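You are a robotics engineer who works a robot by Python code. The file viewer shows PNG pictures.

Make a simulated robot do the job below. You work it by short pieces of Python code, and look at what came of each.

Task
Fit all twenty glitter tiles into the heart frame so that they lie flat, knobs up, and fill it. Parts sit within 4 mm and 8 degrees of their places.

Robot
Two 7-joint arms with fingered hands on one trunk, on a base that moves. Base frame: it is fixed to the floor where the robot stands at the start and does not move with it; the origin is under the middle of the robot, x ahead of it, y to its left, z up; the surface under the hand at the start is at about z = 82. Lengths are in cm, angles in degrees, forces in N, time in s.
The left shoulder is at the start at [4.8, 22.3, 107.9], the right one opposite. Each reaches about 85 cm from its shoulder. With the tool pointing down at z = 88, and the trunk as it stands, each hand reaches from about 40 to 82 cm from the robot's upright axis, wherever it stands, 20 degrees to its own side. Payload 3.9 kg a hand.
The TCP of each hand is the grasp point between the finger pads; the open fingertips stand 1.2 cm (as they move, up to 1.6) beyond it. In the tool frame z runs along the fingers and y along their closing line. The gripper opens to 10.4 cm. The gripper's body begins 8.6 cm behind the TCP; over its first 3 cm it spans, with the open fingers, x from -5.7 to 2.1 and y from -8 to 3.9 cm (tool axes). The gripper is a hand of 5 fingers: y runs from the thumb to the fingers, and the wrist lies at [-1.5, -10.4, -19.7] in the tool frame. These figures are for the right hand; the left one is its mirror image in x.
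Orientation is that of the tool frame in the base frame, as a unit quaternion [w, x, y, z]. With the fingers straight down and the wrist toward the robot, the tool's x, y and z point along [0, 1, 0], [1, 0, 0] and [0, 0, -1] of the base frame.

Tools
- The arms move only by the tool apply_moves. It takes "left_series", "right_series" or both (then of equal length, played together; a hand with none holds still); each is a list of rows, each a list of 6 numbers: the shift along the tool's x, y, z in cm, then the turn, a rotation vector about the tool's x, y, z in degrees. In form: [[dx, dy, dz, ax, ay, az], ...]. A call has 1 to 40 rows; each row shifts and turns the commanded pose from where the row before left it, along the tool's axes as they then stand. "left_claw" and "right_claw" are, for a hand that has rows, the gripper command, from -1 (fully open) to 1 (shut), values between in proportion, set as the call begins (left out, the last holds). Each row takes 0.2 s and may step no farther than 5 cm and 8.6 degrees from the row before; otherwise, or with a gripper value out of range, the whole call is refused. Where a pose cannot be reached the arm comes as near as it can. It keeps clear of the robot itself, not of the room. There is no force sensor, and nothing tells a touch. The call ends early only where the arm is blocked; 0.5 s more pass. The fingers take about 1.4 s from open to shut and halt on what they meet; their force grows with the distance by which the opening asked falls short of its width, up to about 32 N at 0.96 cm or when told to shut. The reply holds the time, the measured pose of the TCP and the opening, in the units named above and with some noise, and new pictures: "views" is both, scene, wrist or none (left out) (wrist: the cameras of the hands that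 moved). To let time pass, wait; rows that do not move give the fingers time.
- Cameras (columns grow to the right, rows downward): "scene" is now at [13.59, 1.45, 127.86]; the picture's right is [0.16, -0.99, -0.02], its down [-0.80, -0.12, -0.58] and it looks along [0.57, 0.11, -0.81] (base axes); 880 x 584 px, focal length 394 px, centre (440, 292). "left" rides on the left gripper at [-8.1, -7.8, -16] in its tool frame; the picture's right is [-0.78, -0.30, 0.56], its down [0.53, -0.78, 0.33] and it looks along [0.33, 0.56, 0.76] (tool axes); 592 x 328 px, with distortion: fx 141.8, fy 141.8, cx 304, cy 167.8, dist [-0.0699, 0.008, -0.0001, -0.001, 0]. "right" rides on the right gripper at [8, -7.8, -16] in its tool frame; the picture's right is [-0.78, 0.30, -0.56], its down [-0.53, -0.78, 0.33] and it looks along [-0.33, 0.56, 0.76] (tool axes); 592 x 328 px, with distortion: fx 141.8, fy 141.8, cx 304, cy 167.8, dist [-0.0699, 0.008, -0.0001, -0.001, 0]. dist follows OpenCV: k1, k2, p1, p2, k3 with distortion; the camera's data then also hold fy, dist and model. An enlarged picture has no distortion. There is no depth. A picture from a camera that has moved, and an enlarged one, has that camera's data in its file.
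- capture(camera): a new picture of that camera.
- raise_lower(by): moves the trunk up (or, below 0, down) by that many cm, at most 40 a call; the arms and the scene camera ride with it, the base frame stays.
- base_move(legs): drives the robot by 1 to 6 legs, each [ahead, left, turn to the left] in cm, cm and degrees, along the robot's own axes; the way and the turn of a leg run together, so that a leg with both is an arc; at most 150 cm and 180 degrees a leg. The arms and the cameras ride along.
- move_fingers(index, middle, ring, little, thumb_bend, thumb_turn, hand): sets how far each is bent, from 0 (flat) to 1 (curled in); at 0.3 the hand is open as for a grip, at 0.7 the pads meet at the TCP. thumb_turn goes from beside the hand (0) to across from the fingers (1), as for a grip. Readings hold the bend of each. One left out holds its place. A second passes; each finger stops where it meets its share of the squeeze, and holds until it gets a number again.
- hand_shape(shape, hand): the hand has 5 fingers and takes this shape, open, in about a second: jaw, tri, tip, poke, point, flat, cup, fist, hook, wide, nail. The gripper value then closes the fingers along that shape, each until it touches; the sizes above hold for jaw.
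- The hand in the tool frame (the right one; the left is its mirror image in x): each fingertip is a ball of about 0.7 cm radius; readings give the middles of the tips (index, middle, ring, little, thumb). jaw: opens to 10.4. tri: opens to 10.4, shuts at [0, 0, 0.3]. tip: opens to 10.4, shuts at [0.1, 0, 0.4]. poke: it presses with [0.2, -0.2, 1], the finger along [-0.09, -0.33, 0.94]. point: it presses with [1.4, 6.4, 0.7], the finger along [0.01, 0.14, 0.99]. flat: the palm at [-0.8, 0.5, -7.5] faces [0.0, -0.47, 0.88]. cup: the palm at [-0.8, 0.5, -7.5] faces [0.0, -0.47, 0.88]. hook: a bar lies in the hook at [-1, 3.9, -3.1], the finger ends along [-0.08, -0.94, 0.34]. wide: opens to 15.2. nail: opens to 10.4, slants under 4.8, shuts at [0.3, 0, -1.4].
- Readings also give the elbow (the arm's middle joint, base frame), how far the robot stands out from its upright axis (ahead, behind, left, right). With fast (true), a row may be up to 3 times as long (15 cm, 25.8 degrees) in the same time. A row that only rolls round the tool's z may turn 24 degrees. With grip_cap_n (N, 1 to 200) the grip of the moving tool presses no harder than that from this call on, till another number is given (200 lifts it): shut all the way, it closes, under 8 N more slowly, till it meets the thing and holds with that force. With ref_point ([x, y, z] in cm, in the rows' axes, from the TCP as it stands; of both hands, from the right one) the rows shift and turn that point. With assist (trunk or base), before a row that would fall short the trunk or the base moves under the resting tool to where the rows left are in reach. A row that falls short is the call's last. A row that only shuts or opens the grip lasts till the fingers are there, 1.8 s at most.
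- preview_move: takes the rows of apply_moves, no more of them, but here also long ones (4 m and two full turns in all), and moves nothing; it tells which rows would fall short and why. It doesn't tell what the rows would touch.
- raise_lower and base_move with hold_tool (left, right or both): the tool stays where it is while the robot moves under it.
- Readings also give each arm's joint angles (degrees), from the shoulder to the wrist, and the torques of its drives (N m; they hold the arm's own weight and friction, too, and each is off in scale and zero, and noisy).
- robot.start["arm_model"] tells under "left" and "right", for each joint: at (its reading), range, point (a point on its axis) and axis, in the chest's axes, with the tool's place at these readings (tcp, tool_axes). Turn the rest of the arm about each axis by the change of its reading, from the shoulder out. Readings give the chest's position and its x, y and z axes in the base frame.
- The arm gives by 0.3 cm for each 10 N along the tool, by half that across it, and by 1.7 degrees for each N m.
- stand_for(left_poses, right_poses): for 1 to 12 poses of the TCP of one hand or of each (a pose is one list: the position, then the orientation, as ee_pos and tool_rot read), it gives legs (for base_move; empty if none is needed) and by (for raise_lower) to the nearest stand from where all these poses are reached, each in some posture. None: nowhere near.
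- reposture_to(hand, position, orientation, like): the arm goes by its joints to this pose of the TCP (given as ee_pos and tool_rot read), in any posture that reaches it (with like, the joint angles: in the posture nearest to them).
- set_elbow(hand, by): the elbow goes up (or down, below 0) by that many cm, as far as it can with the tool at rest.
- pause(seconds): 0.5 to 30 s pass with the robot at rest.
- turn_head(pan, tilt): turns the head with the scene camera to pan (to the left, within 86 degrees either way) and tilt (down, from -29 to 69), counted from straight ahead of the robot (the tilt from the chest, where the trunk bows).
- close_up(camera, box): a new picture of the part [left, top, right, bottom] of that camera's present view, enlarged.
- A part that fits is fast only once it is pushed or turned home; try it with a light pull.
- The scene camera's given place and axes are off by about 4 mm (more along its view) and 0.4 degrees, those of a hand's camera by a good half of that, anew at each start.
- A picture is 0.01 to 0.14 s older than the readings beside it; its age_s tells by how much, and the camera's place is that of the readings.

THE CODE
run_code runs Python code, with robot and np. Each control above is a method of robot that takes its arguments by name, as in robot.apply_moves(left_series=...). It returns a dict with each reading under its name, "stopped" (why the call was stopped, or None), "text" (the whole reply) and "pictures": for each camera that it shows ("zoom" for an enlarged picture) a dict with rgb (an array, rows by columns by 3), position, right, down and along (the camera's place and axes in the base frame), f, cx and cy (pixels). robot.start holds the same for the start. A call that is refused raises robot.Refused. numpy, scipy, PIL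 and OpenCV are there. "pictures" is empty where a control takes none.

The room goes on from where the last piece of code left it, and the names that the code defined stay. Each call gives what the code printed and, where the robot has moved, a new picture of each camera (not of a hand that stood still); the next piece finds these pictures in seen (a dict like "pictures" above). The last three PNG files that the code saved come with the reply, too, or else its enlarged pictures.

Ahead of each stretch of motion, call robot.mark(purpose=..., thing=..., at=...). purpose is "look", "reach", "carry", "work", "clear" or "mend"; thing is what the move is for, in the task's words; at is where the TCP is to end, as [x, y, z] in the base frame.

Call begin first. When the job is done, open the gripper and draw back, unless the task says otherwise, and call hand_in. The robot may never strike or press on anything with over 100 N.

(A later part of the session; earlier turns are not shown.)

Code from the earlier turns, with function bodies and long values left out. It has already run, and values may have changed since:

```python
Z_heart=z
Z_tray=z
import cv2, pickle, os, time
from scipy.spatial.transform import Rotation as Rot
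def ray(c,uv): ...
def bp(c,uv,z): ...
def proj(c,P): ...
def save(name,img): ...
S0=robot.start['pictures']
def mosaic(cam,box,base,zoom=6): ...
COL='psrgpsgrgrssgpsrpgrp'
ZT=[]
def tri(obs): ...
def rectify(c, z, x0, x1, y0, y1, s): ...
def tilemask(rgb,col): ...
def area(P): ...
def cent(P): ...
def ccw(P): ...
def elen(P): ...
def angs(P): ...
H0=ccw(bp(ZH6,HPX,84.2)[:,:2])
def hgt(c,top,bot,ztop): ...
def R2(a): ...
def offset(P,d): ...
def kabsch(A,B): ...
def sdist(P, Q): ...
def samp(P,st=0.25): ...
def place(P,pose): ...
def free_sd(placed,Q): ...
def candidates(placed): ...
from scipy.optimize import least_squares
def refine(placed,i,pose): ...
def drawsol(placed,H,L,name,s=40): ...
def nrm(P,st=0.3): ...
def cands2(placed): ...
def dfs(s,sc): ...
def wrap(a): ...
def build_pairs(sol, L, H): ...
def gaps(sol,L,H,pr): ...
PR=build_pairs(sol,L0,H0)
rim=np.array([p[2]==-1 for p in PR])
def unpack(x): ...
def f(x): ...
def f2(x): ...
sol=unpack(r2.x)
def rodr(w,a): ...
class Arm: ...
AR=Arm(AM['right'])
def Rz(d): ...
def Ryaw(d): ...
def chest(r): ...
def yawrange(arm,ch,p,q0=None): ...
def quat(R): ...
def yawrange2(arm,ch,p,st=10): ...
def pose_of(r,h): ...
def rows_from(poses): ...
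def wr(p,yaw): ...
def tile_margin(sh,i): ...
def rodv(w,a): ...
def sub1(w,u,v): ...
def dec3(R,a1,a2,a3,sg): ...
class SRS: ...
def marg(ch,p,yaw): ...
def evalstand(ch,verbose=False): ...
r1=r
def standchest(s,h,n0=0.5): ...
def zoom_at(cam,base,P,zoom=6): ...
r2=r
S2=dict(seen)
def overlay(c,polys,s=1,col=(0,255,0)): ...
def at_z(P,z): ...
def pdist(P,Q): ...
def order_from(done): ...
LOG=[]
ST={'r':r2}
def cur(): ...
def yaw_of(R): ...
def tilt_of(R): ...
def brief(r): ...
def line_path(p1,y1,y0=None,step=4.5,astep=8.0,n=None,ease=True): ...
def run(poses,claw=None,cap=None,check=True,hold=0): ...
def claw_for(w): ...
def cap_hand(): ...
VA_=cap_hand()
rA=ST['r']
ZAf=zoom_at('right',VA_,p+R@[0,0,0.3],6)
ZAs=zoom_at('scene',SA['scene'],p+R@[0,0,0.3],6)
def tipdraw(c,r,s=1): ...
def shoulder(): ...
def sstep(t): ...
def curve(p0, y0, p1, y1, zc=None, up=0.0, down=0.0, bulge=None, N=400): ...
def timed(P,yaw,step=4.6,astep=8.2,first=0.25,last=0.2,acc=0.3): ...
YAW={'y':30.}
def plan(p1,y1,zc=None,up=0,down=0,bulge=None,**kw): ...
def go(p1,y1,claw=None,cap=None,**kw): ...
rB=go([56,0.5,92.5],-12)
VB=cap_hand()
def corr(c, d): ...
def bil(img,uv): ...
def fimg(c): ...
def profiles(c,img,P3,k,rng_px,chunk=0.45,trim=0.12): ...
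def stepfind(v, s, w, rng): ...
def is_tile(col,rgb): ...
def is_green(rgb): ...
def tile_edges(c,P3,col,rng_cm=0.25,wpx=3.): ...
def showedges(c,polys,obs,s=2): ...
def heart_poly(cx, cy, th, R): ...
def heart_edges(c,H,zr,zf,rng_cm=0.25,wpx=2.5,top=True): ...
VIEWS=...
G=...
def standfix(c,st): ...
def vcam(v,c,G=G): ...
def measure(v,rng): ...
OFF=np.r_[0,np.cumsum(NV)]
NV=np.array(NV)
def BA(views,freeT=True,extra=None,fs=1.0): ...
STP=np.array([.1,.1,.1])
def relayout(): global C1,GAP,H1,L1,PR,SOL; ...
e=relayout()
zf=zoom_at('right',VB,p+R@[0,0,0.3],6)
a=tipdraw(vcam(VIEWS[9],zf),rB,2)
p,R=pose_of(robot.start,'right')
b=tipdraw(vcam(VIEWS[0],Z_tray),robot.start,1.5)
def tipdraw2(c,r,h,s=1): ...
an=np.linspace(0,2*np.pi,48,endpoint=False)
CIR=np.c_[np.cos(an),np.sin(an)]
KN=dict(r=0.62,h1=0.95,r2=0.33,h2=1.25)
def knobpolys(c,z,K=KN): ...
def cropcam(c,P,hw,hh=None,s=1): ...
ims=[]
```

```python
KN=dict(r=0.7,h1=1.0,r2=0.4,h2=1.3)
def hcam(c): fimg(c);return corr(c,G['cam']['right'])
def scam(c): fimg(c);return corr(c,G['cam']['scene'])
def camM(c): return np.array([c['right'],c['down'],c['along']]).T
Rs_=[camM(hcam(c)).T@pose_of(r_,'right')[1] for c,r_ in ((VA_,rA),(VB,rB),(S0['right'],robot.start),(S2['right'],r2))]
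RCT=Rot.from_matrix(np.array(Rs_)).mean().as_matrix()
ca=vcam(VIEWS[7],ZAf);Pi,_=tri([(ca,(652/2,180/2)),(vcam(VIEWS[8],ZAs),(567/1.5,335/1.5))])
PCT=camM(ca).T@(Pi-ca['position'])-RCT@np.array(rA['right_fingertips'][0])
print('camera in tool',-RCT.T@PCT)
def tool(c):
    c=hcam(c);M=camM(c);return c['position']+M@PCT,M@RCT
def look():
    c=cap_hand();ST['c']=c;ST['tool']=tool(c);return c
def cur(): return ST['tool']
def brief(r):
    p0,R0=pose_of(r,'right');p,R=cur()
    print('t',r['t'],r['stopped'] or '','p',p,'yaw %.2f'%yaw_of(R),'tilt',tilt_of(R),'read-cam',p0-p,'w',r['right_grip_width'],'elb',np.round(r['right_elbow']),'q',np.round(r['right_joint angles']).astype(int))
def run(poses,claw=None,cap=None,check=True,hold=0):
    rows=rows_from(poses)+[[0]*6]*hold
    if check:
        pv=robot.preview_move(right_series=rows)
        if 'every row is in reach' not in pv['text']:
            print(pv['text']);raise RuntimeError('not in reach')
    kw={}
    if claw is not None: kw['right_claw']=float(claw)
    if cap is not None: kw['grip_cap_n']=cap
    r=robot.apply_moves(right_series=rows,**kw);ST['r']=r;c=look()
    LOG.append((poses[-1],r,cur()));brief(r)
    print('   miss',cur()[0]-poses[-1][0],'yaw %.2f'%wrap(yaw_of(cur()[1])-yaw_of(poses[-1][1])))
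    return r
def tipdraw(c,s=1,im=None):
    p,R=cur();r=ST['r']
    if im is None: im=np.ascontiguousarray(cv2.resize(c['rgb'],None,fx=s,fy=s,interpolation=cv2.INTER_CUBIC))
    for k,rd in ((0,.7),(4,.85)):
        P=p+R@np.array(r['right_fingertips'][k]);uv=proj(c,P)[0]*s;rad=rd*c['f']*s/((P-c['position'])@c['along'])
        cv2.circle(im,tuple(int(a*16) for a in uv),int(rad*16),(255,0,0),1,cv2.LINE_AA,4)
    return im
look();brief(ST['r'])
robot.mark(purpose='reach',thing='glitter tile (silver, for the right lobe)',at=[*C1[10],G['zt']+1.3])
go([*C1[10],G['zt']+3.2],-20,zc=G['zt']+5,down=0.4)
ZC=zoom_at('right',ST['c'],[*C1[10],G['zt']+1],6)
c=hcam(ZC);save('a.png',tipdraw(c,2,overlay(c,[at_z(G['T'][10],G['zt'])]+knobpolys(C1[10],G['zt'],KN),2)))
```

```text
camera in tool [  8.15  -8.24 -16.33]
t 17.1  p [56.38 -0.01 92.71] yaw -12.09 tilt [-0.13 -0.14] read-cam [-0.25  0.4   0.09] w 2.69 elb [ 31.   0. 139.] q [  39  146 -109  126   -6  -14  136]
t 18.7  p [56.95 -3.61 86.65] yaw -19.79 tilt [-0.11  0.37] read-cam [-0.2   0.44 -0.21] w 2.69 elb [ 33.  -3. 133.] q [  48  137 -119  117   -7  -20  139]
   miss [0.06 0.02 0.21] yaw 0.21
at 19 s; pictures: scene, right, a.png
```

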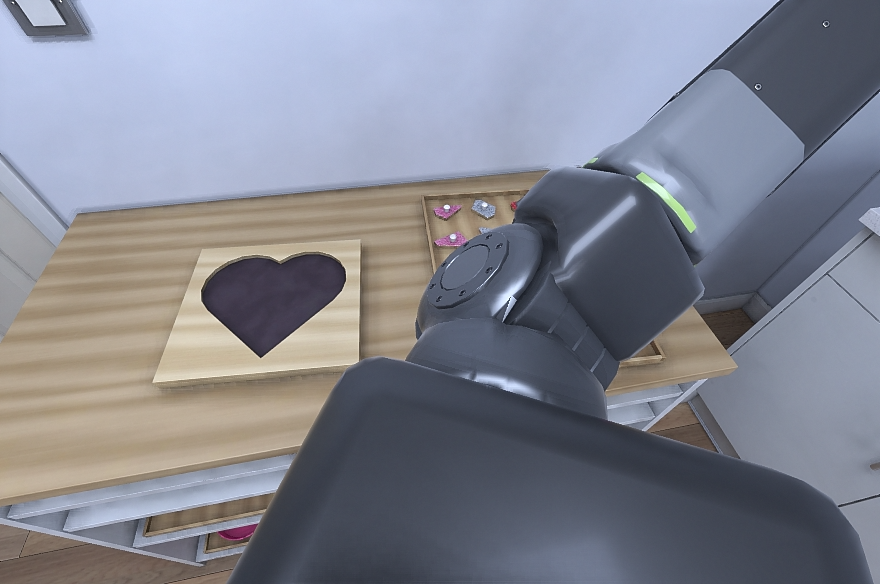

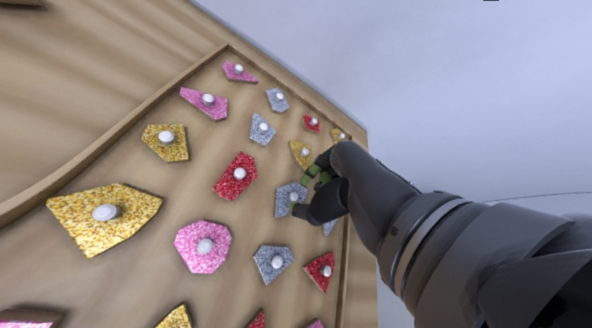

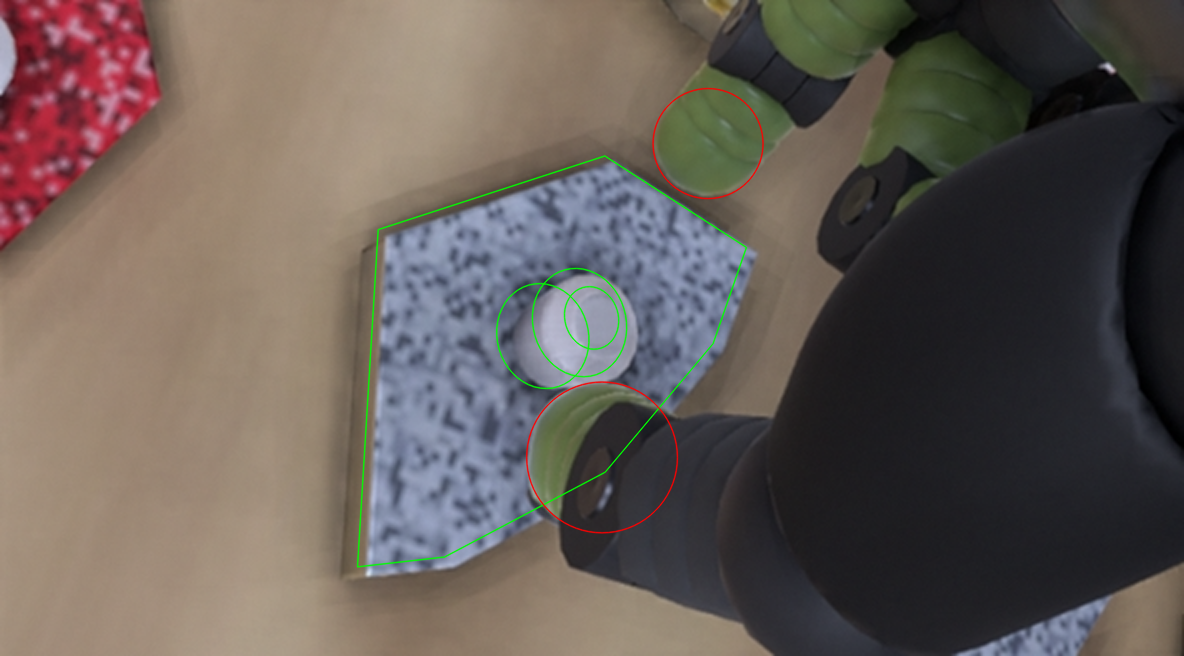

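```python
c1=ST['c'];c2=cap_hand()
for c in (c1,ZC,seen['right'],c2): print(c['position'],np.round(c['along'],4).tolist(),c['age_s'])
def fit_view(v,rngs=(0.4,0.15),prior=(.3,.5)):
    for rng in rngs:
        measure(v,rng)
        o=v['obs'];j=o[:,0].astype(int);k=o[:,1].astype(int);ia,ib=OFF[j]+k,OFF[j]+(k+1)%NV[j];m=np.c_[o[:,2:4],np.ones(len(o))];w=o[:,4]
        H=heart_poly(*G['h']);X=np.vstack([at_z(np.vstack([G['T'][i] for i in range(20)]),G['zt']),at_z(H,G['zr']),at_z(H,G['zr']-G['dep'])])
        def f(d):
            c=corr(v['ims'][0],G['cam'][v['cam']]+d);Y=(X-c['position'])@camM(c)
            n=np.cross(Y[ia],Y[ib]);return np.r_[(n*m).sum(1)/np.linalg.norm(n[:,:2],axis=1)*w,d/np.repeat(prior,3)*0.5]
        r=least_squares(f,v['d'],loss='cauchy',f_scale=1.0 if rng<0.2 else 3);v['d']=r.x
    v['err']=np.median(np.abs(r.fun));return np.sqrt(np.diag(np.linalg.inv(r.jac.T@r.jac)))*0.5
vC=dict(cam='right',stand=1,d=np.zeros(6),heart=False,ims=[zoom_at('right',c2,[*C1[j],83.3],z) for j,z in ((10,6),(9,5),(13,5),(14,6),(8,5),(12,3),(5,6),(4,5),(15,6),(1,6),(2,6))])
sd=fit_view(vC);print(vC['d'],sd,vC['err'],len(vC['obs']))
c=vcam(vC,vC['ims'][0]);print('tool by vision',c['position']+camM(c)@PCT,tilt_of(camM(c)@RCT),yaw_of(camM(c)@RCT),'by cam',tool(c2)[0],'reading',ST['r']['right_ee_pos'])
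for v,r_ in ((VIEWS[2],robot.start),(VIEWS[4],r1),(VIEWS[6],r2),(VIEWS[7],rA),(VIEWS[9],rB)):
    c=vcam(v,v['ims'][0]);print(c['position']+camM(c)@PCT-r_['right_ee_pos'])
```

```text
[ 52.05   6.76 102.64] [0.4088, -0.4975, -0.7651] 0.08
[ 52.05   6.76 102.64] [0.4088, -0.4975, -0.7651] 0.08
[ 52.05   6.76 102.64] [0.4088, -0.4975, -0.7651] 0.08
[ 52.05   6.76 102.64] [0.4088, -0.4975, -0.7651] 0.08
[-0.15 -0.01  0.24  0.07  0.04  0.06] [0.01 0.01 0.   0.01 0.01 0.01] 0.1860833251207996 433
tool by vision [57.08 -3.6  86.4 ] [-0.01  0.36] -19.80217869554946 by cam [56.95 -3.61 86.65] reading [56.75, -3.17, 86.44]
[ 0.19 -0.3   0.04]
[ 0.15 -0.41  0.09]
[0.28 0.07 0.06]
[ 0.4  -0.23  0.07]
[ 0.25 -0.35 -0.09]
at 19 s; pictures: 128_zoom.png, 129_zoom.png, 130_zoom.png
```

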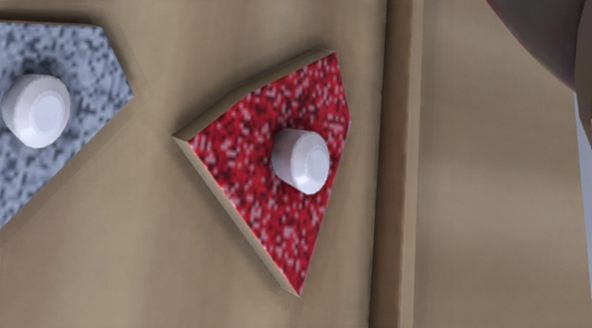

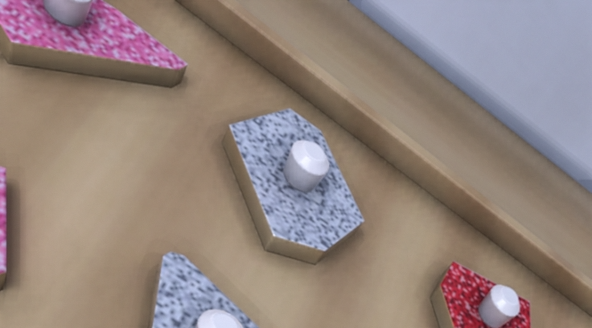

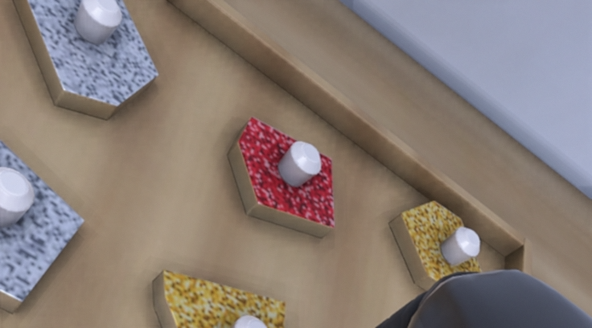

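```python
import inspect
def BA(views,fs=1.0,vp=(.12,.08)):
    from scipy.sparse import lil_matrix
    cams=['scene','right','left']
    x0=np.r_[np.concatenate([G['cam'][k] for k in cams]),G['zt'],G['h'],G['zr'],G['dep'],G['st'],np.concatenate([v['d'] for v in views])]
    nb=len(x0);Tv=np.vstack([G['T'][i] for i in range(20)]);x0=np.r_[x0,Tv.ravel()]
    def un(x):
        g=dict(cam={k:x[6*n:6*n+6] for n,k in enumerate(cams)},zt=x[18],h=x[19:23],zr=x[23],dep=x[24],st=x[25:28])
        return g,x[28:nb].reshape(-1,6),x[nb:].reshape(-1,2)
    pre=[]
    for v in views:
        o=v['obs'];j=o[:,0].astype(int);k=o[:,1].astype(int)
        pre.append((OFF[j]+k,OFF[j]+(k+1)%NV[j],np.c_[o[:,2:4],np.ones(len(o))],o[:,4]*np.where(j==21,0.5,1)*(1 if v['cam']=='scene' else 0.8)))
    def f(x):
        g,D,V=un(x);H=heart_poly(*g['h'])
        X=np.vstack([at_z(V,g['zt']),at_z(H,g['zr']),at_z(H,g['zr']-g['dep'])]);res=[]
        for v,d,(ia,ib,m,w) in zip(views,D,pre):
            c=corr(v['ims'][0],g['cam'][v['cam']]+d)
            if v['stand']==0:c=standfix(c,g['st'])
            Y=(X-c['position'])@camM(c)
            n=np.cross(Y[ia],Y[ib]);res.append((n*m).sum(1)/np.linalg.norm(n[:,:2],axis=1)*w)
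        pri=[g['cam']['scene']/[.3,.3,.5,.35,.35,.35],g['cam']['right']/[.18,.18,.25,.2,.2,.2],g['cam']['left']/[.18,.18,.25,.2,.2,.2],(D/np.repeat(vp,3)).ravel(),g['st']/STP]
        dv=V-Tv;pri.append(np.concatenate([(dv[OFF[i]:OFF[i+1]]-dv[OFF[i]:OFF[i+1]].mean(0)).ravel() for i in range(20)])/0.05);pri.append(dv.ravel()/3.0)
        return np.concatenate(res),np.concatenate(pri)
    x=x0.copy()
    for it in range(6):
        e,p=f(x);r0=np.r_[e,p]
        if it%2==0:
            J=np.empty((len(r0),len(x)))
            for k in range(len(x)):
                x2=x.copy();x2[k]+=1e-5;J[:,k]=(np.concatenate(f(x2))-r0)/1e-5
        w=np.r_[1/(1+(e/fs)**2),np.ones(len(p))];A_=J.T@(J*w[:,None])
        x=x-np.linalg.solve(A_,J.T@(w*r0))
    g,D,V=un(x);G.update(g);G['T']={i:V[OFF[i]:OFF[i+1]].copy() for i in range(20)};e,p=f(x);n=0
    for v,d in zip(views,D):
        v['d']=d;ee=e[n:n+len(v['obs'])];n+=len(ee);v['err']=np.median(np.abs(ee)) if len(ee) else 0
    return np.sqrt(np.diag(np.linalg.inv(A_)))
VIEWS.append(vC)
t0=time.time()
for rng in (0.2,0.12):
    for v in VIEWS: measure(v,rng)
    sd=BA(VIEWS,0.7)
    print(rng,time.time()-t0,G['cam'],G['zt'],G['h'],G['zr'],G['dep'],G['st'])
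for v in VIEWS: print(v['cam'],len(v['obs']),round(v['err'],2),v['d'])
print(sd[:28])
e=relayout()
ca=vcam(VIEWS[7],ZAf);Pi,res=tri([(ca,(652/2,180/2)),(vcam(VIEWS[8],ZAs),(567/1.5,335/1.5))])
Rs_=[camM(vcam(v,v['ims'][0])).T@pose_of(r_,'right')[1] for v,r_ in ((VIEWS[2],robot.start),(VIEWS[4],r1),(VIEWS[6],r2),(VIEWS[7],rA),(VIEWS[9],rB),(vC,ST['r']))]
RCT=Rot.from_matrix(np.array(Rs_)).mean().as_matrix()
PCT=camM(ca).T@(Pi-ca['position'])-RCT@np.array(rA['right_fingertips'][0]);print(res,'camera in tool',-RCT.T@PCT)
for v,r_ in ((VIEWS[2],robot.start),(VIEWS[4],r1),(VIEWS[6],r2),(VIEWS[7],rA),(VIEWS[9],rB),(vC,ST['r'])):
    c=vcam(v,v['ims'][0]);print(c['position']+camM(c)@PCT-r_['right_ee_pos'],Rot.from_matrix(camM(c)@RCT@pose_of(r_,'right')[1].T).as_rotvec(degrees=True))
save('a.png',showedges(vcam(vC,vC['ims'][0]),[at_z(G['T'][10],G['zt'])]+knobpolys(C1[10],G['zt'],KN),[],2))
```

```text
0.2 10.640244483947754 {'scene': array([ 0.38,  0.38,  0.33, -0.  , -0.25, -0.04]), 'right': array([ 0.09,  0.01, -0.36,  0.03, -0.1 ,  0.04]), 'left': array([-0.08, -0.17,  0.42,  0.15, -0.1 , -0.12])} 83.28902098019203 [62.69 46.93 -0.24  7.38] 84.2085805328021 0.7523731871505417 [-0.03 -0.1   0.01]
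0.12 21.845614910125732 {'scene': array([ 0.37,  0.39,  0.33, -0.  , -0.25, -0.04]), 'right': array([ 0.07,  0.03, -0.39,  0.03, -0.1 ,  0.05]), 'left': array([-0.07, -0.16,  0.41,  0.15, -0.09, -0.12])} 83.32705144214009 [62.64 46.93 -0.24  7.38] 84.24708486691954 0.7516338081250065 [-0.03 -0.08  0.01]
scene 858 0.11 [-0.01  0.04  0.02  0.01 -0.   -0.  ]
left 689 0.11 [-0.03 -0.07  0.09  0.02 -0.01 -0.02]
right 742 0.17 [ 0.09  0.09 -0.05 -0.03  0.01 -0.06]
scene 866 0.11 [ 0.    0.05 -0.04  0.03 -0.01  0.  ]
right 178 0.1 [ 0.01  0.04  0.04 -0.05  0.01 -0.  ]
scene 259 0.07 [ 0.01 -0.01  0.01 -0.01  0.01 -0.01]
right 45 0.04 [ 0.03 -0.01  0.02  0.01  0.01 -0.01]
right 71 0.04 [ 0.01 -0.08 -0.02  0.02  0.01  0.01]
scene 155 0.06 [ 0.03 -0.02  0.02 -0.02 -0.01  0.  ]
right 555 0.12 [ 0.02 -0.01 -0.17  0.02 -0.08  0.02]
scene 277 0.07 [ 0.03  0.    0.01 -0.01 -0.    0.  ]
right 429 0.12 [-0.12 -0.    0.08  0.03  0.03  0.04]
[0.1  0.12 0.15 0.04 0.06 0.07 0.11 0.1  0.14 0.06 0.05 0.07 0.13 0.13 0.16 0.1  0.1  0.1  0.16 0.11 0.1  0.   0.01 0.16 0.01 0.07 0.07 0.05]
gap mm [1.03 0.49] rms 0.17732271000506616 max 0.9983622787894708
[0.01 0.01] camera in tool [  8.08  -8.18 -16.2 ]
[-0.02 -0.07  0.13] [ 0.    0.   -0.02]
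[-0.01 -0.12  0.09] [-0.02 -0.05 -0.03]
[0.06 0.01 0.1 ] [-0.1   0.04 -0.14]
[ 0.14 -0.14  0.15] [0.09 0.06 0.09]
[ 0.   -0.1   0.07] [-0.08 -0.01  0.11]
[ 0.09 -0.16  0.14] [ 0.   -0.03 -0.02]
at 19 s; pictures: a.png
```

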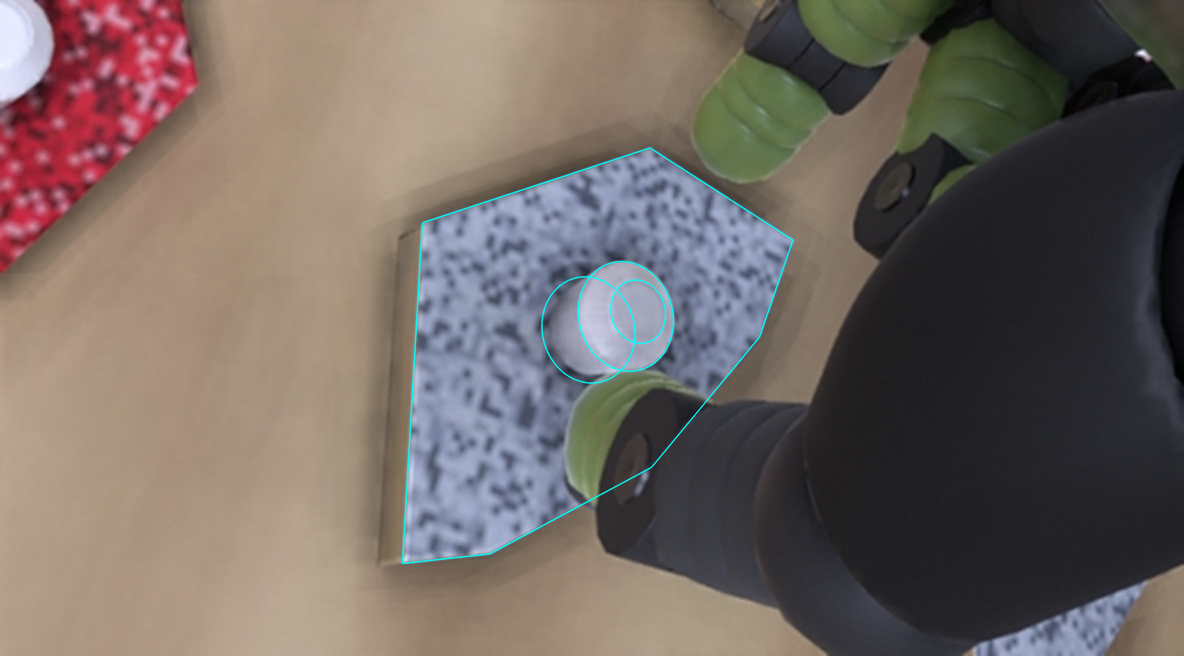

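```python
WOFF=np.array([0.05,-0.11,0.12])
def read_pose(r=None):
    p,R=pose_of(r or ST['r'],'right');return p+WOFF,R
def cam_at(c,pose):
    p,R=pose;M=R@RCT.T;fimg(c);o=dict(c);o['position']=p-M@PCT;o['right'],o['down'],o['along']=M.T;return o
def look():
    ST['c']=cap_hand();ST['tool']=read_pose();return ST['c']
def hz(P,zoom=6): return zoom_at('right',cam_at(ST['c'],cur()),P,zoom)
def brief(r):
    p,R=cur()
    print('t',r['t'],r['stopped'] or '','p',p,'yaw %.2f'%yaw_of(R),'tilt',tilt_of(R),'w',r['right_grip_width'],'elb',np.round(r['right_elbow']),'q',np.round(r['right_joint angles']).astype(int))
look()
c=vcam(vC,vC['ims'][0]);ST['tool']=(c['position']+camM(c)@PCT,camM(c)@RCT)
PINCH=np.array([0.05,0,0.37])
tgt=np.r_[C1[10],G['zt']+0.95]-Ryaw(-20)@PINCH
print(cur()[0],tgt)
go(tgt,-20,step=1.2)
print(ST['r']['right_fingertips'])
ZD=hz([*C1[10],G['zt']+0.6]);c=cam_at(ZD,cur())
save('a.png',tipdraw(c,2,overlay(c,[at_z(G['T'][10],G['zt'])]+knobpolys(C1[10],G['zt'],KN),2)))
```

```text
[56.84 -3.33 86.58] [56.67 -3.45 84.65]
t 20.1  p [56.6  -3.43 84.74] yaw -20.36 tilt [ 0.29 -0.22] w 2.76 elb [ 34.  -3. 132.] q [  52  135 -122  116   -8  -23  139]
   miss [-0.07  0.02  0.09] yaw -0.36
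[[0.06, 2.06, 0.41], [-0.91, -0.32, -4.71], [-2.53, -0.67, -5.55], [-3.69, -0.79, -6.17], [0.14, -2.09, 0.28]]
at 20 s; pictures: scene, right, a.png
```

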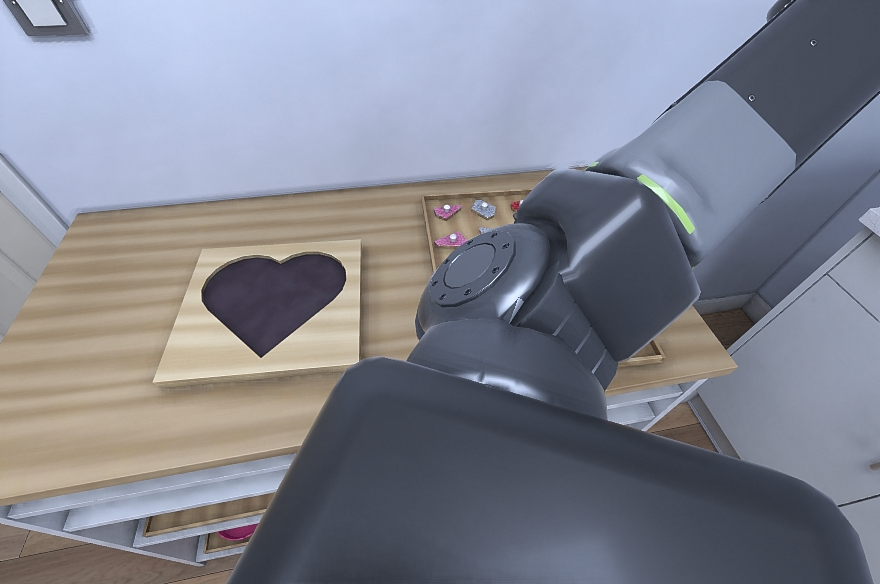

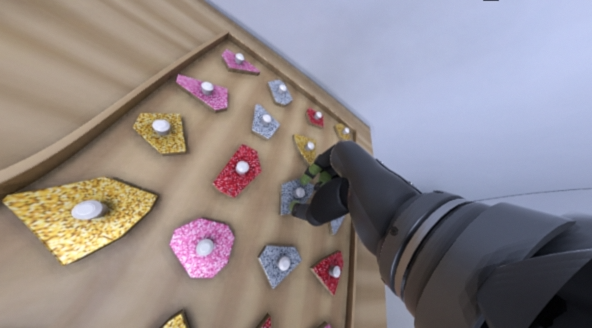

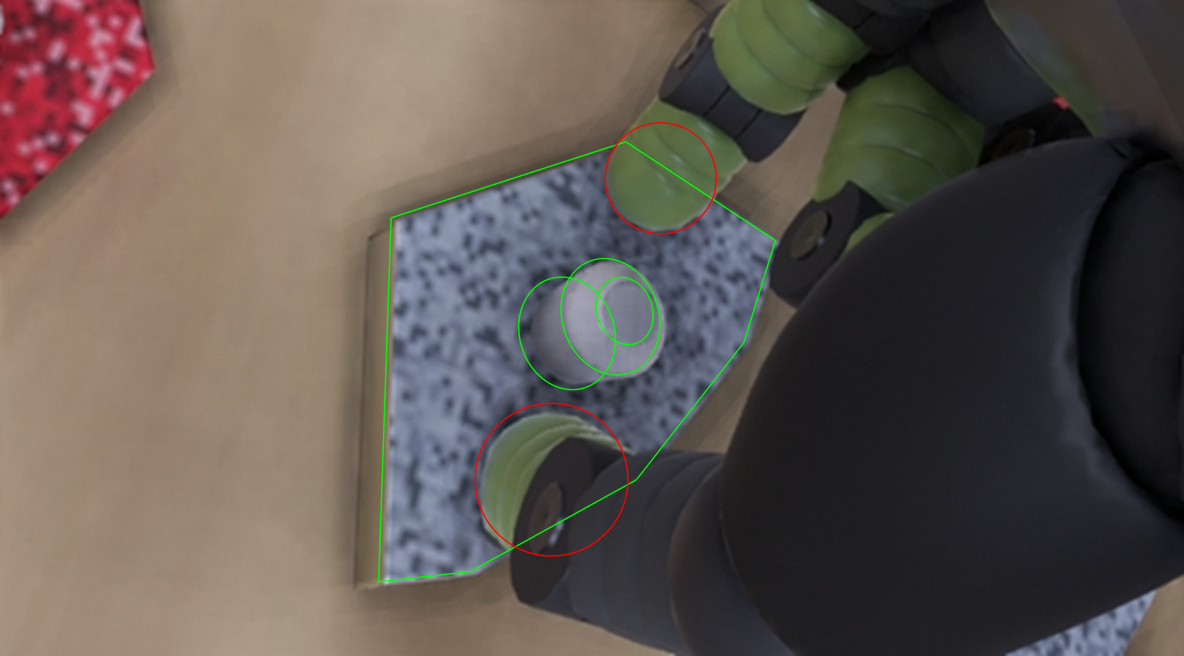

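```python
def align_to(a,b):
    s=b['f']/a['f'];M=np.array([[s,0,b['cx']-s*a['cx']],[0,s,b['cy']-s*a['cy']]])
    return cv2.warpAffine(a['rgb'],M,b['rgb'].shape[1::-1])
A_=align_to(ZC,ZD);B_=ZD['rgb']
im=np.dstack([A_[...,1],B_[...,1],B_[...,1]])
save('a.png',cv2.resize(np.clip(im*1.8,0,255).astype(np.uint8),None,fx=2,fy=2,interpolation=cv2.INTER_CUBIC))
for k in (-3,-2,-1): print(LOG[k][1]['right_bend'],LOG[k][1]['right_joint torques'],LOG[k][1]['right_fingertips'][4])
```

```text
[0.59, 0.93, 0.95, 0.96, 0.6, 1.0] [-5.14, 9.91, 5.67, -2.88, -0.11, -0.53, -0.1] [0.02, -2.22, 0.34]
[0.59, 0.93, 0.95, 0.96, 0.6, 1.0] [-5.51, 10.8, 5.09, -2.01, -0.25, -0.57, -0.11] [0.02, -2.22, 0.34]
[0.59, 0.93, 0.95, 0.96, 0.6, 1.0] [-5.77, 9.08, 4.91, -1.66, -0.07, -0.36, -0.17] [0.14, -2.09, 0.28]
at 20 s; pictures: a.png
```

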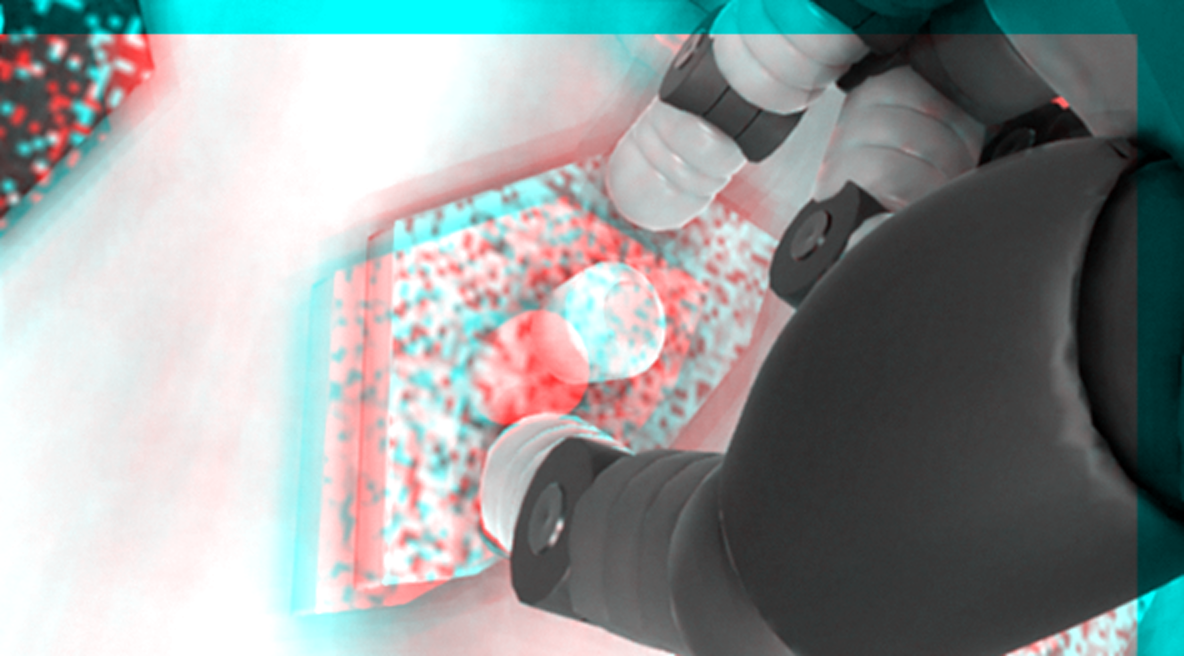

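```python
def grip(claw,cap=None):
    kw={} if cap is None else dict(grip_cap_n=cap)
    r=robot.apply_moves(right_series=[[0]*6],right_claw=float(claw),**kw);ST['r']=r;look();LOG.append((None,r,cur()));brief(r)
    print('   tips',r['right_fingertips'][0],r['right_fingertips'][4]);return r
grip(1,8)
ZE=hz([*C1[10],G['zt']+0.6]);c=cam_at(ZE,cur())
save('a.png',tipdraw(c,2,overlay(c,[at_z(G['T'][10],G['zt'])]+knobpolys(C1[10],G['zt'],KN),2)))
print(ST['r']['right_joint torques'])
```

```text
t 21.0  p [56.48 -3.37 84.75] yaw -20.36 tilt [ 0.13 -0.19] w 1.49 elb [ 34.  -3. 132.] q [  52  135 -122  116   -8  -23  139]
   tips [-0.05, 1.56, 0.38] [-0.01, -1.67, 0.43]
[-5.45, 9.07, 5.11, -2.11, -0.15, -0.48, -0.12]
at 21 s; pictures: scene, right, a.png
```

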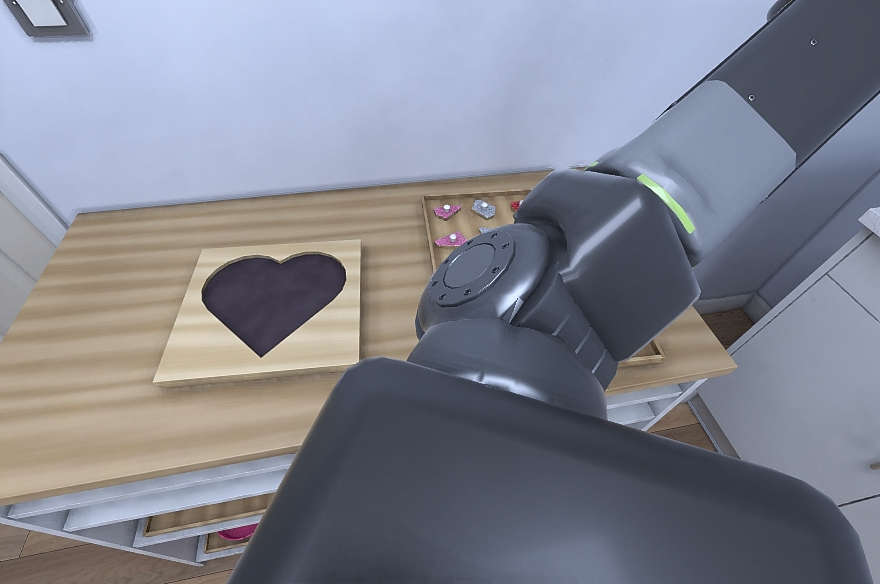

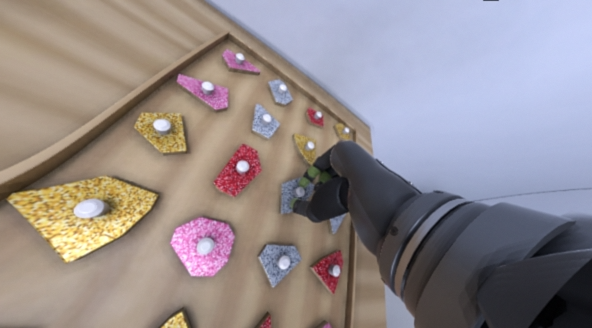

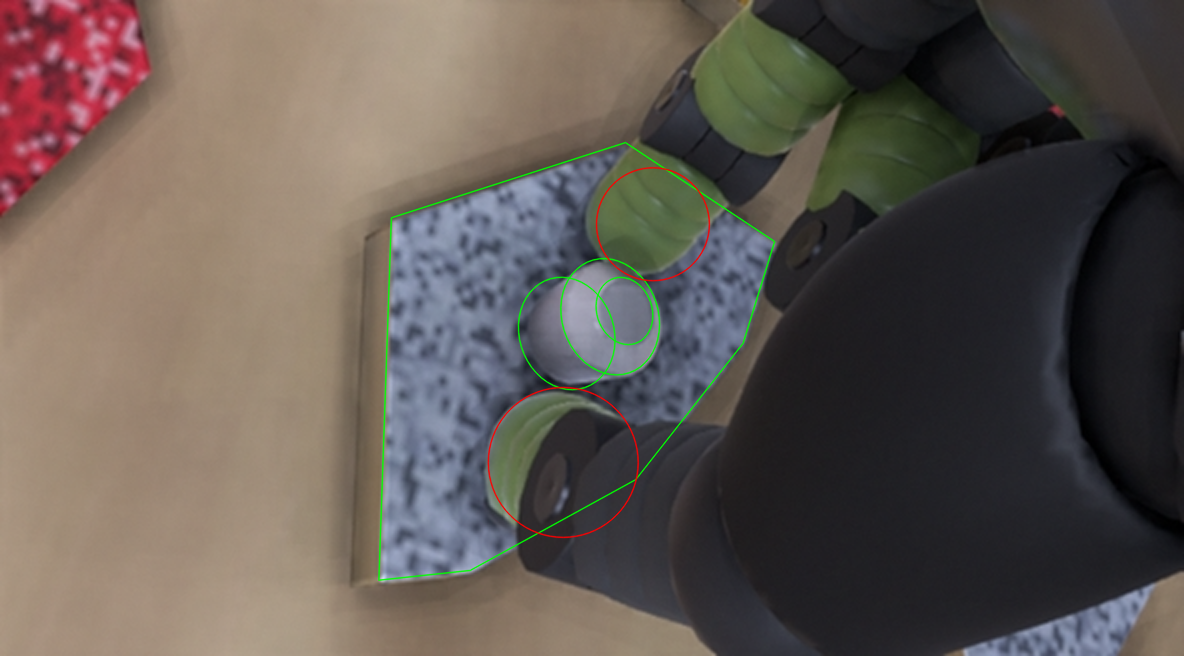

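```python
robot.mark(purpose='carry',thing='glitter tile (silver, for the right lobe)',at=[*SOL[10][1],G['zr']+1.45])
def nudge(d,dyaw=0,n=1,hold=0,claw=None,cap=None):
    p,R=cur();d=np.array(d,float)
    return run([(p+d*k/n,Rz(dyaw*k/n)@R) for k in range(n+1)],claw,cap,check=False,hold=hold)
nudge([0,0,0.17],hold=1);print(ST['r']['right_fingertips'],ST['r']['right_joint torques'])
ZF=hz([*C1[10],G['zt']+0.6]);c=cam_at(ZF,cur())
save('a.png',tipdraw(c,2,overlay(c,[at_z(G['T'][10],G['zt'])]+knobpolys(C1[10],G['zt'],KN),2)))
```

```text
t 22.0  p [56.61 -3.39 84.79] yaw -20.36 tilt [ 0.29 -0.22] w 1.04 elb [ 34.  -3. 132.] q [  52  135 -122  116   -8  -23  139]
   miss [ 0.13 -0.02 -0.13] yaw 0.00
[[0.07, 1.06, 0.46], [-0.88, -0.43, -5.17], [-2.51, -0.76, -6.01], [-3.55, -0.88, -6.65], [-0.05, -1.36, 0.25]] [-4.88, 9.93, 5.36, -2.05, -0.25, -0.52, -0.08]
at 22 s; pictures: scene, right, a.png
```

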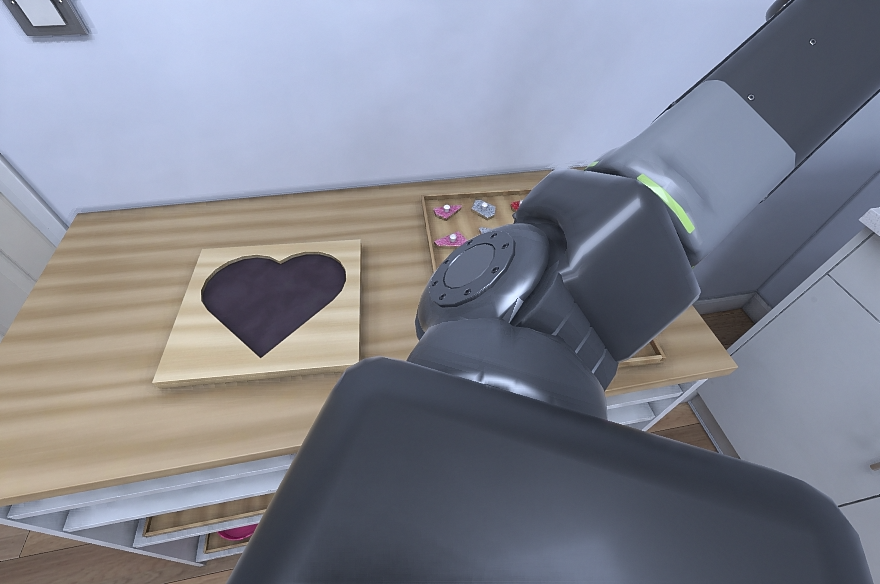

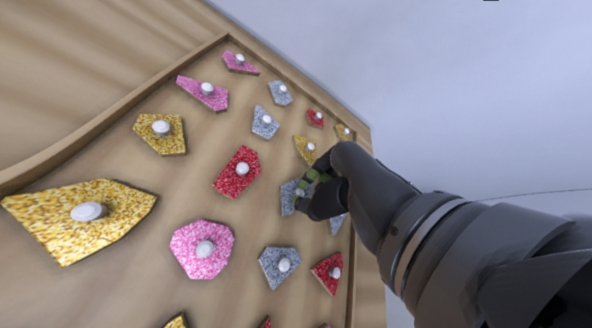

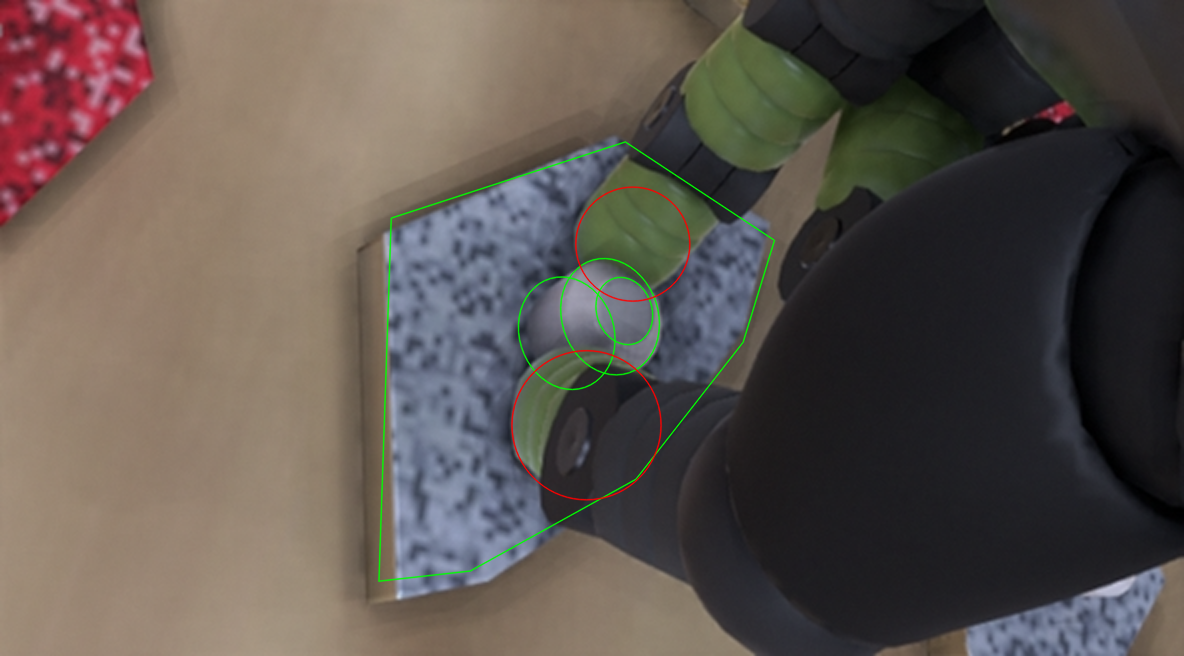

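```python
def tile3(i,pose,z=0): p,R=pose;return at_z(L1[i],z)@R.T+p
def knob3(pose): p,R=pose;return [P@R.T+p for P in knobpolys(np.zeros(2),0,KN)]
def flat(xy,deg,z): return np.r_[xy,z],Rz(deg)
def pvec(pose,x): return pose[0]+x[:3],Rot.from_rotvec(np.radians(x[3:6])).as_matrix()@pose[1]
def line_res(c,A_,B_,uv):
    M=camM(c);n=np.cross((A_-c['position'])@M,(B_-c['position'])@M)
    m=np.c_[(uv-[c['cx'],c['cy']])/c['f'],np.ones(len(uv))]
    return (n*m).sum(1)/np.linalg.norm(n[:,:2],axis=1)*c['f']
def fit_tile(i,cams,pose0,sig,rngs=(0.45,0.25,0.12,0.08),start=None):
    x=np.zeros(6) if start is None else np.array(start,float);sig=np.array(sig,float)
    for rng in rngs:
        P=tile3(i,pvec(pose0,x));O=[tile_edges(c,P,COL[i],rng) for c in cams]
        D=[(c,np.array([o[0] for o in ob]),np.array([o[1] for o in ob])) for c,ob in zip(cams,O) if ob]
        fs=max(0.8,rng*8)
        def f(x):
            P=tile3(i,pvec(pose0,x))
            e=np.concatenate([line_res(c,P[k],P[(k+1)%len(P)],uv) for c,k,uv in D]) if D else np.zeros(0)
            return np.r_[np.sign(e)*fs*np.sqrt(np.log1p((e/fs)**2))/0.5,x/sig]
        r=least_squares(f,x,x_scale=np.minimum(sig,[.1,.1,.1,2,2,2]));x=r.x
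    e=r.fun[:-6]*0.5
    return dict(pose=pvec(pose0,x),x=x,sd=np.sqrt(np.diag(np.linalg.inv(r.jac.T@r.jac))),n=int((np.abs(e)<0.8).sum()),N=len(e),err=float(np.median(np.abs(e))) if len(e) else 9,obs=O)
def tyaw(R): return np.degrees(np.arctan2(R[1,0]-R[0,1],R[0,0]+R[1,1]))
def pr_fit(F): p,R=F['pose'];print('   tile',p,'yaw %.2f'%tyaw(R),'tilt',tilt_of(R),'sd',F['sd'],'n',F['n'],F['N'],'err %.2f'%F['err'])
def rel(a,b): return a[1].T@(b[0]-a[0]),a[1].T@b[1]
def comp(a,b): return a[0]+a[1]@b[0],a[1]@b[1]
c=cam_at(ZF,cur())
F=fit_tile(10,[c],flat(C1[10],0,G['zt']),[.3,.3,.08,3,3,8]);pr_fit(F)
HOLD=rel(cur(),F['pose']);print(HOLD[0])
p,R=cur()
run([(p+[0,0,d],R) for d in (0,0.3,1.0,2.0,2.9,3.4)],check=False)
pe=comp(cur(),HOLD);Z=hz(pe[0]+[0,0,.3]);c=cam_at(Z,cur())
F=fit_tile(10,[c],pe,[.3,.3,.1,8,8,8]);pr_fit(F);HOLD=rel(cur(),F['pose']);print(HOLD[0])
save('a.png',showedges(c,[tile3(10,F['pose'])]+knob3(F['pose']),F['obs'][0],2))
```

```text
tile [56.66 -3.38 83.4 ] yaw 4.13 tilt [0.03 0.73] sd [0.01 0.02 0.03 0.35 0.55 0.2 ] n 25 25 err 0.05
[0.02 0.03 1.39]
t 23.4  p [56.56 -3.65 88.18] yaw -20.36 tilt [ 0.2  -0.28] w 1.08 elb [ 33.  -1. 135.] q [  46  139 -117  119   -5  -20  138]
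   miss [-0.05 -0.26 -0.01] yaw 0.00
   tile [56.64 -3.66 86.8 ] yaw 4.36 tilt [0.56 1.16] sd [0.01 0.02 0.03 0.35 0.55 0.2 ] n 25 25 err 0.06
[0.02 0.07 1.38]
at 23 s; pictures: scene, right, a.png
```

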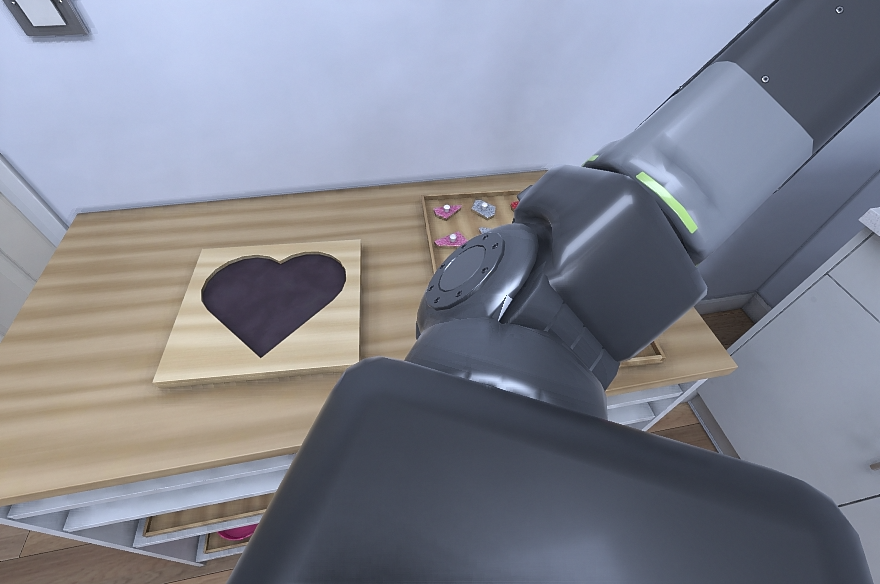

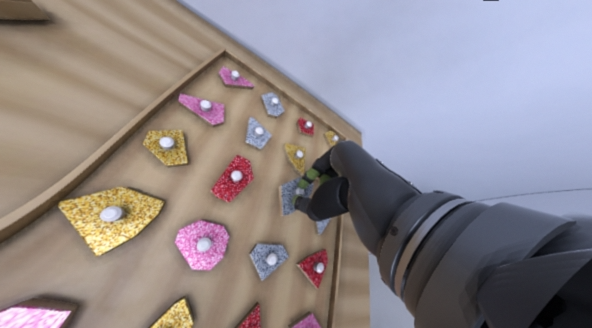

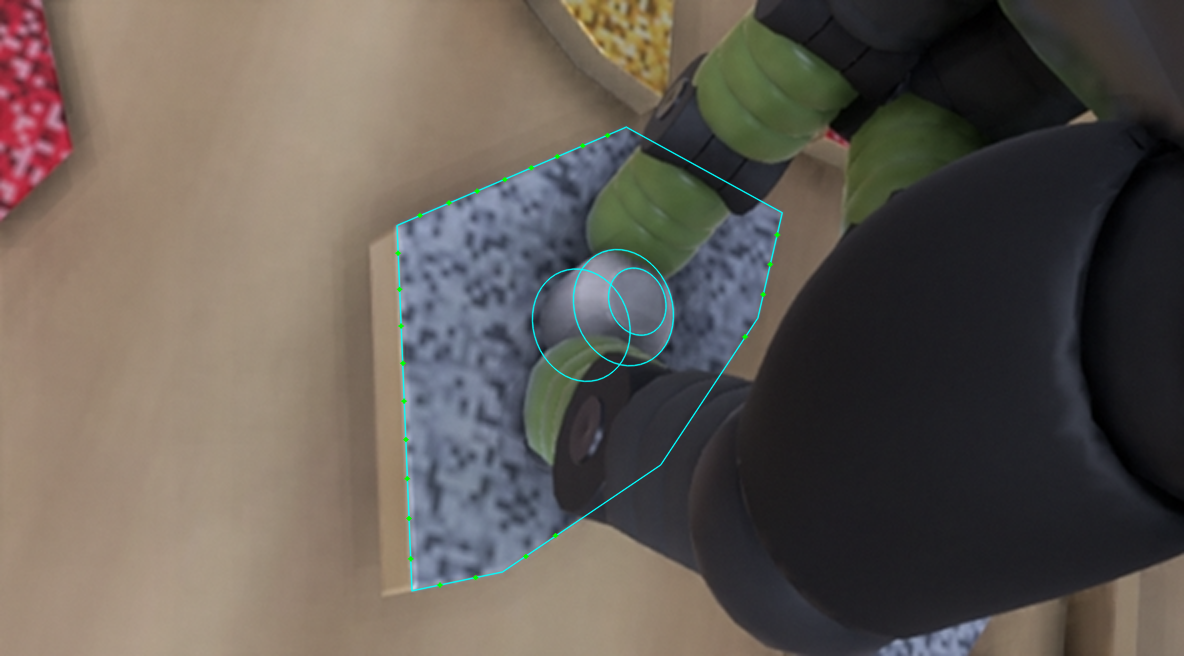

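```python
TH=0.75
def tool_for(tile_pose_xy,tile_yaw,ztop,hold,near):
    # upright tool pose that puts the held tile at this place
    y=near+wrap(tile_yaw-tyaw(Ryaw(near)@hold[1]))
    return np.r_[tile_pose_xy,ztop]-Ryaw(y)@hold[0],y
def clear_check(poses,zlim):
    p1=poses[-1][0];y1=yaw_of(poses[-1][1])
    return [(round(p[2]-zlim,1),round(np.linalg.norm((p-p1)[:2])+3*abs(np.radians(wrap(yaw_of(R)-y1))),2)) for p,R in poses[-5:]]
i=10
tp,ty=tool_for(SOL[i][1],np.degrees(SOL[i][0]),G['zr']+TH+0.45,HOLD,73)
ps=plan(tp,ty,zc=G['zr']+4.9,down=0.2,last=0.15,acc=0.25)
print(tp,ty,len(ps),clear_check(ps,G['zr']+1.3+TH+1.4))
run(ps);YAW['y']=ty
pe=comp(cur(),HOLD);Z=hz(pe[0]+[0,0,-.3],5);c=cam_at(Z,cur())
F=fit_tile(10,[c],pe,[.3,.3,.1,8,8,8]);pr_fit(F);print(rel(cur(),F['pose'])[0])
save('a.png',showedges(c,[tile3(10,F['pose']),at_z(H1,G['zr'])],F['obs'][0],2))
SC=robot.capture(camera='scene')['pictures']['scene'];Zs=zoom_at('scene',SC,pe[0],6)
save('b.png',overlay(scam(Zs),[tile3(10,F['pose']),at_z(H1,G['zr'])],1))
```

```text
[70.16 36.64 86.83] 67.82759194512624 16 [(np.float64(1.4), np.float64(7.65)), (np.float64(1.4), np.float64(3.9)), (np.float64(0.9), np.float64(1.2)), (np.float64(-0.2), np.float64(0.0)), (np.float64(-0.9), np.float64(0.0))]
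t 27.5  p [69.99 36.95 86.72] yaw 67.99 tilt [0.07 0.34] w 1.04 elb [ 53.  11. 128.] q [-19 112 -25 101 -15  11 112]
   miss [-0.17  0.31 -0.11] yaw 0.16
   tile [69.95 37.05 85.38] yaw 90.53 tilt [-1.26  0.93] sd [0.02 0.01 0.04 0.55 0.36 0.15] n 27 27 err 0.07
[0.08 0.07 1.34]
at 28 s; pictures: scene, right, a.png, b.png
```

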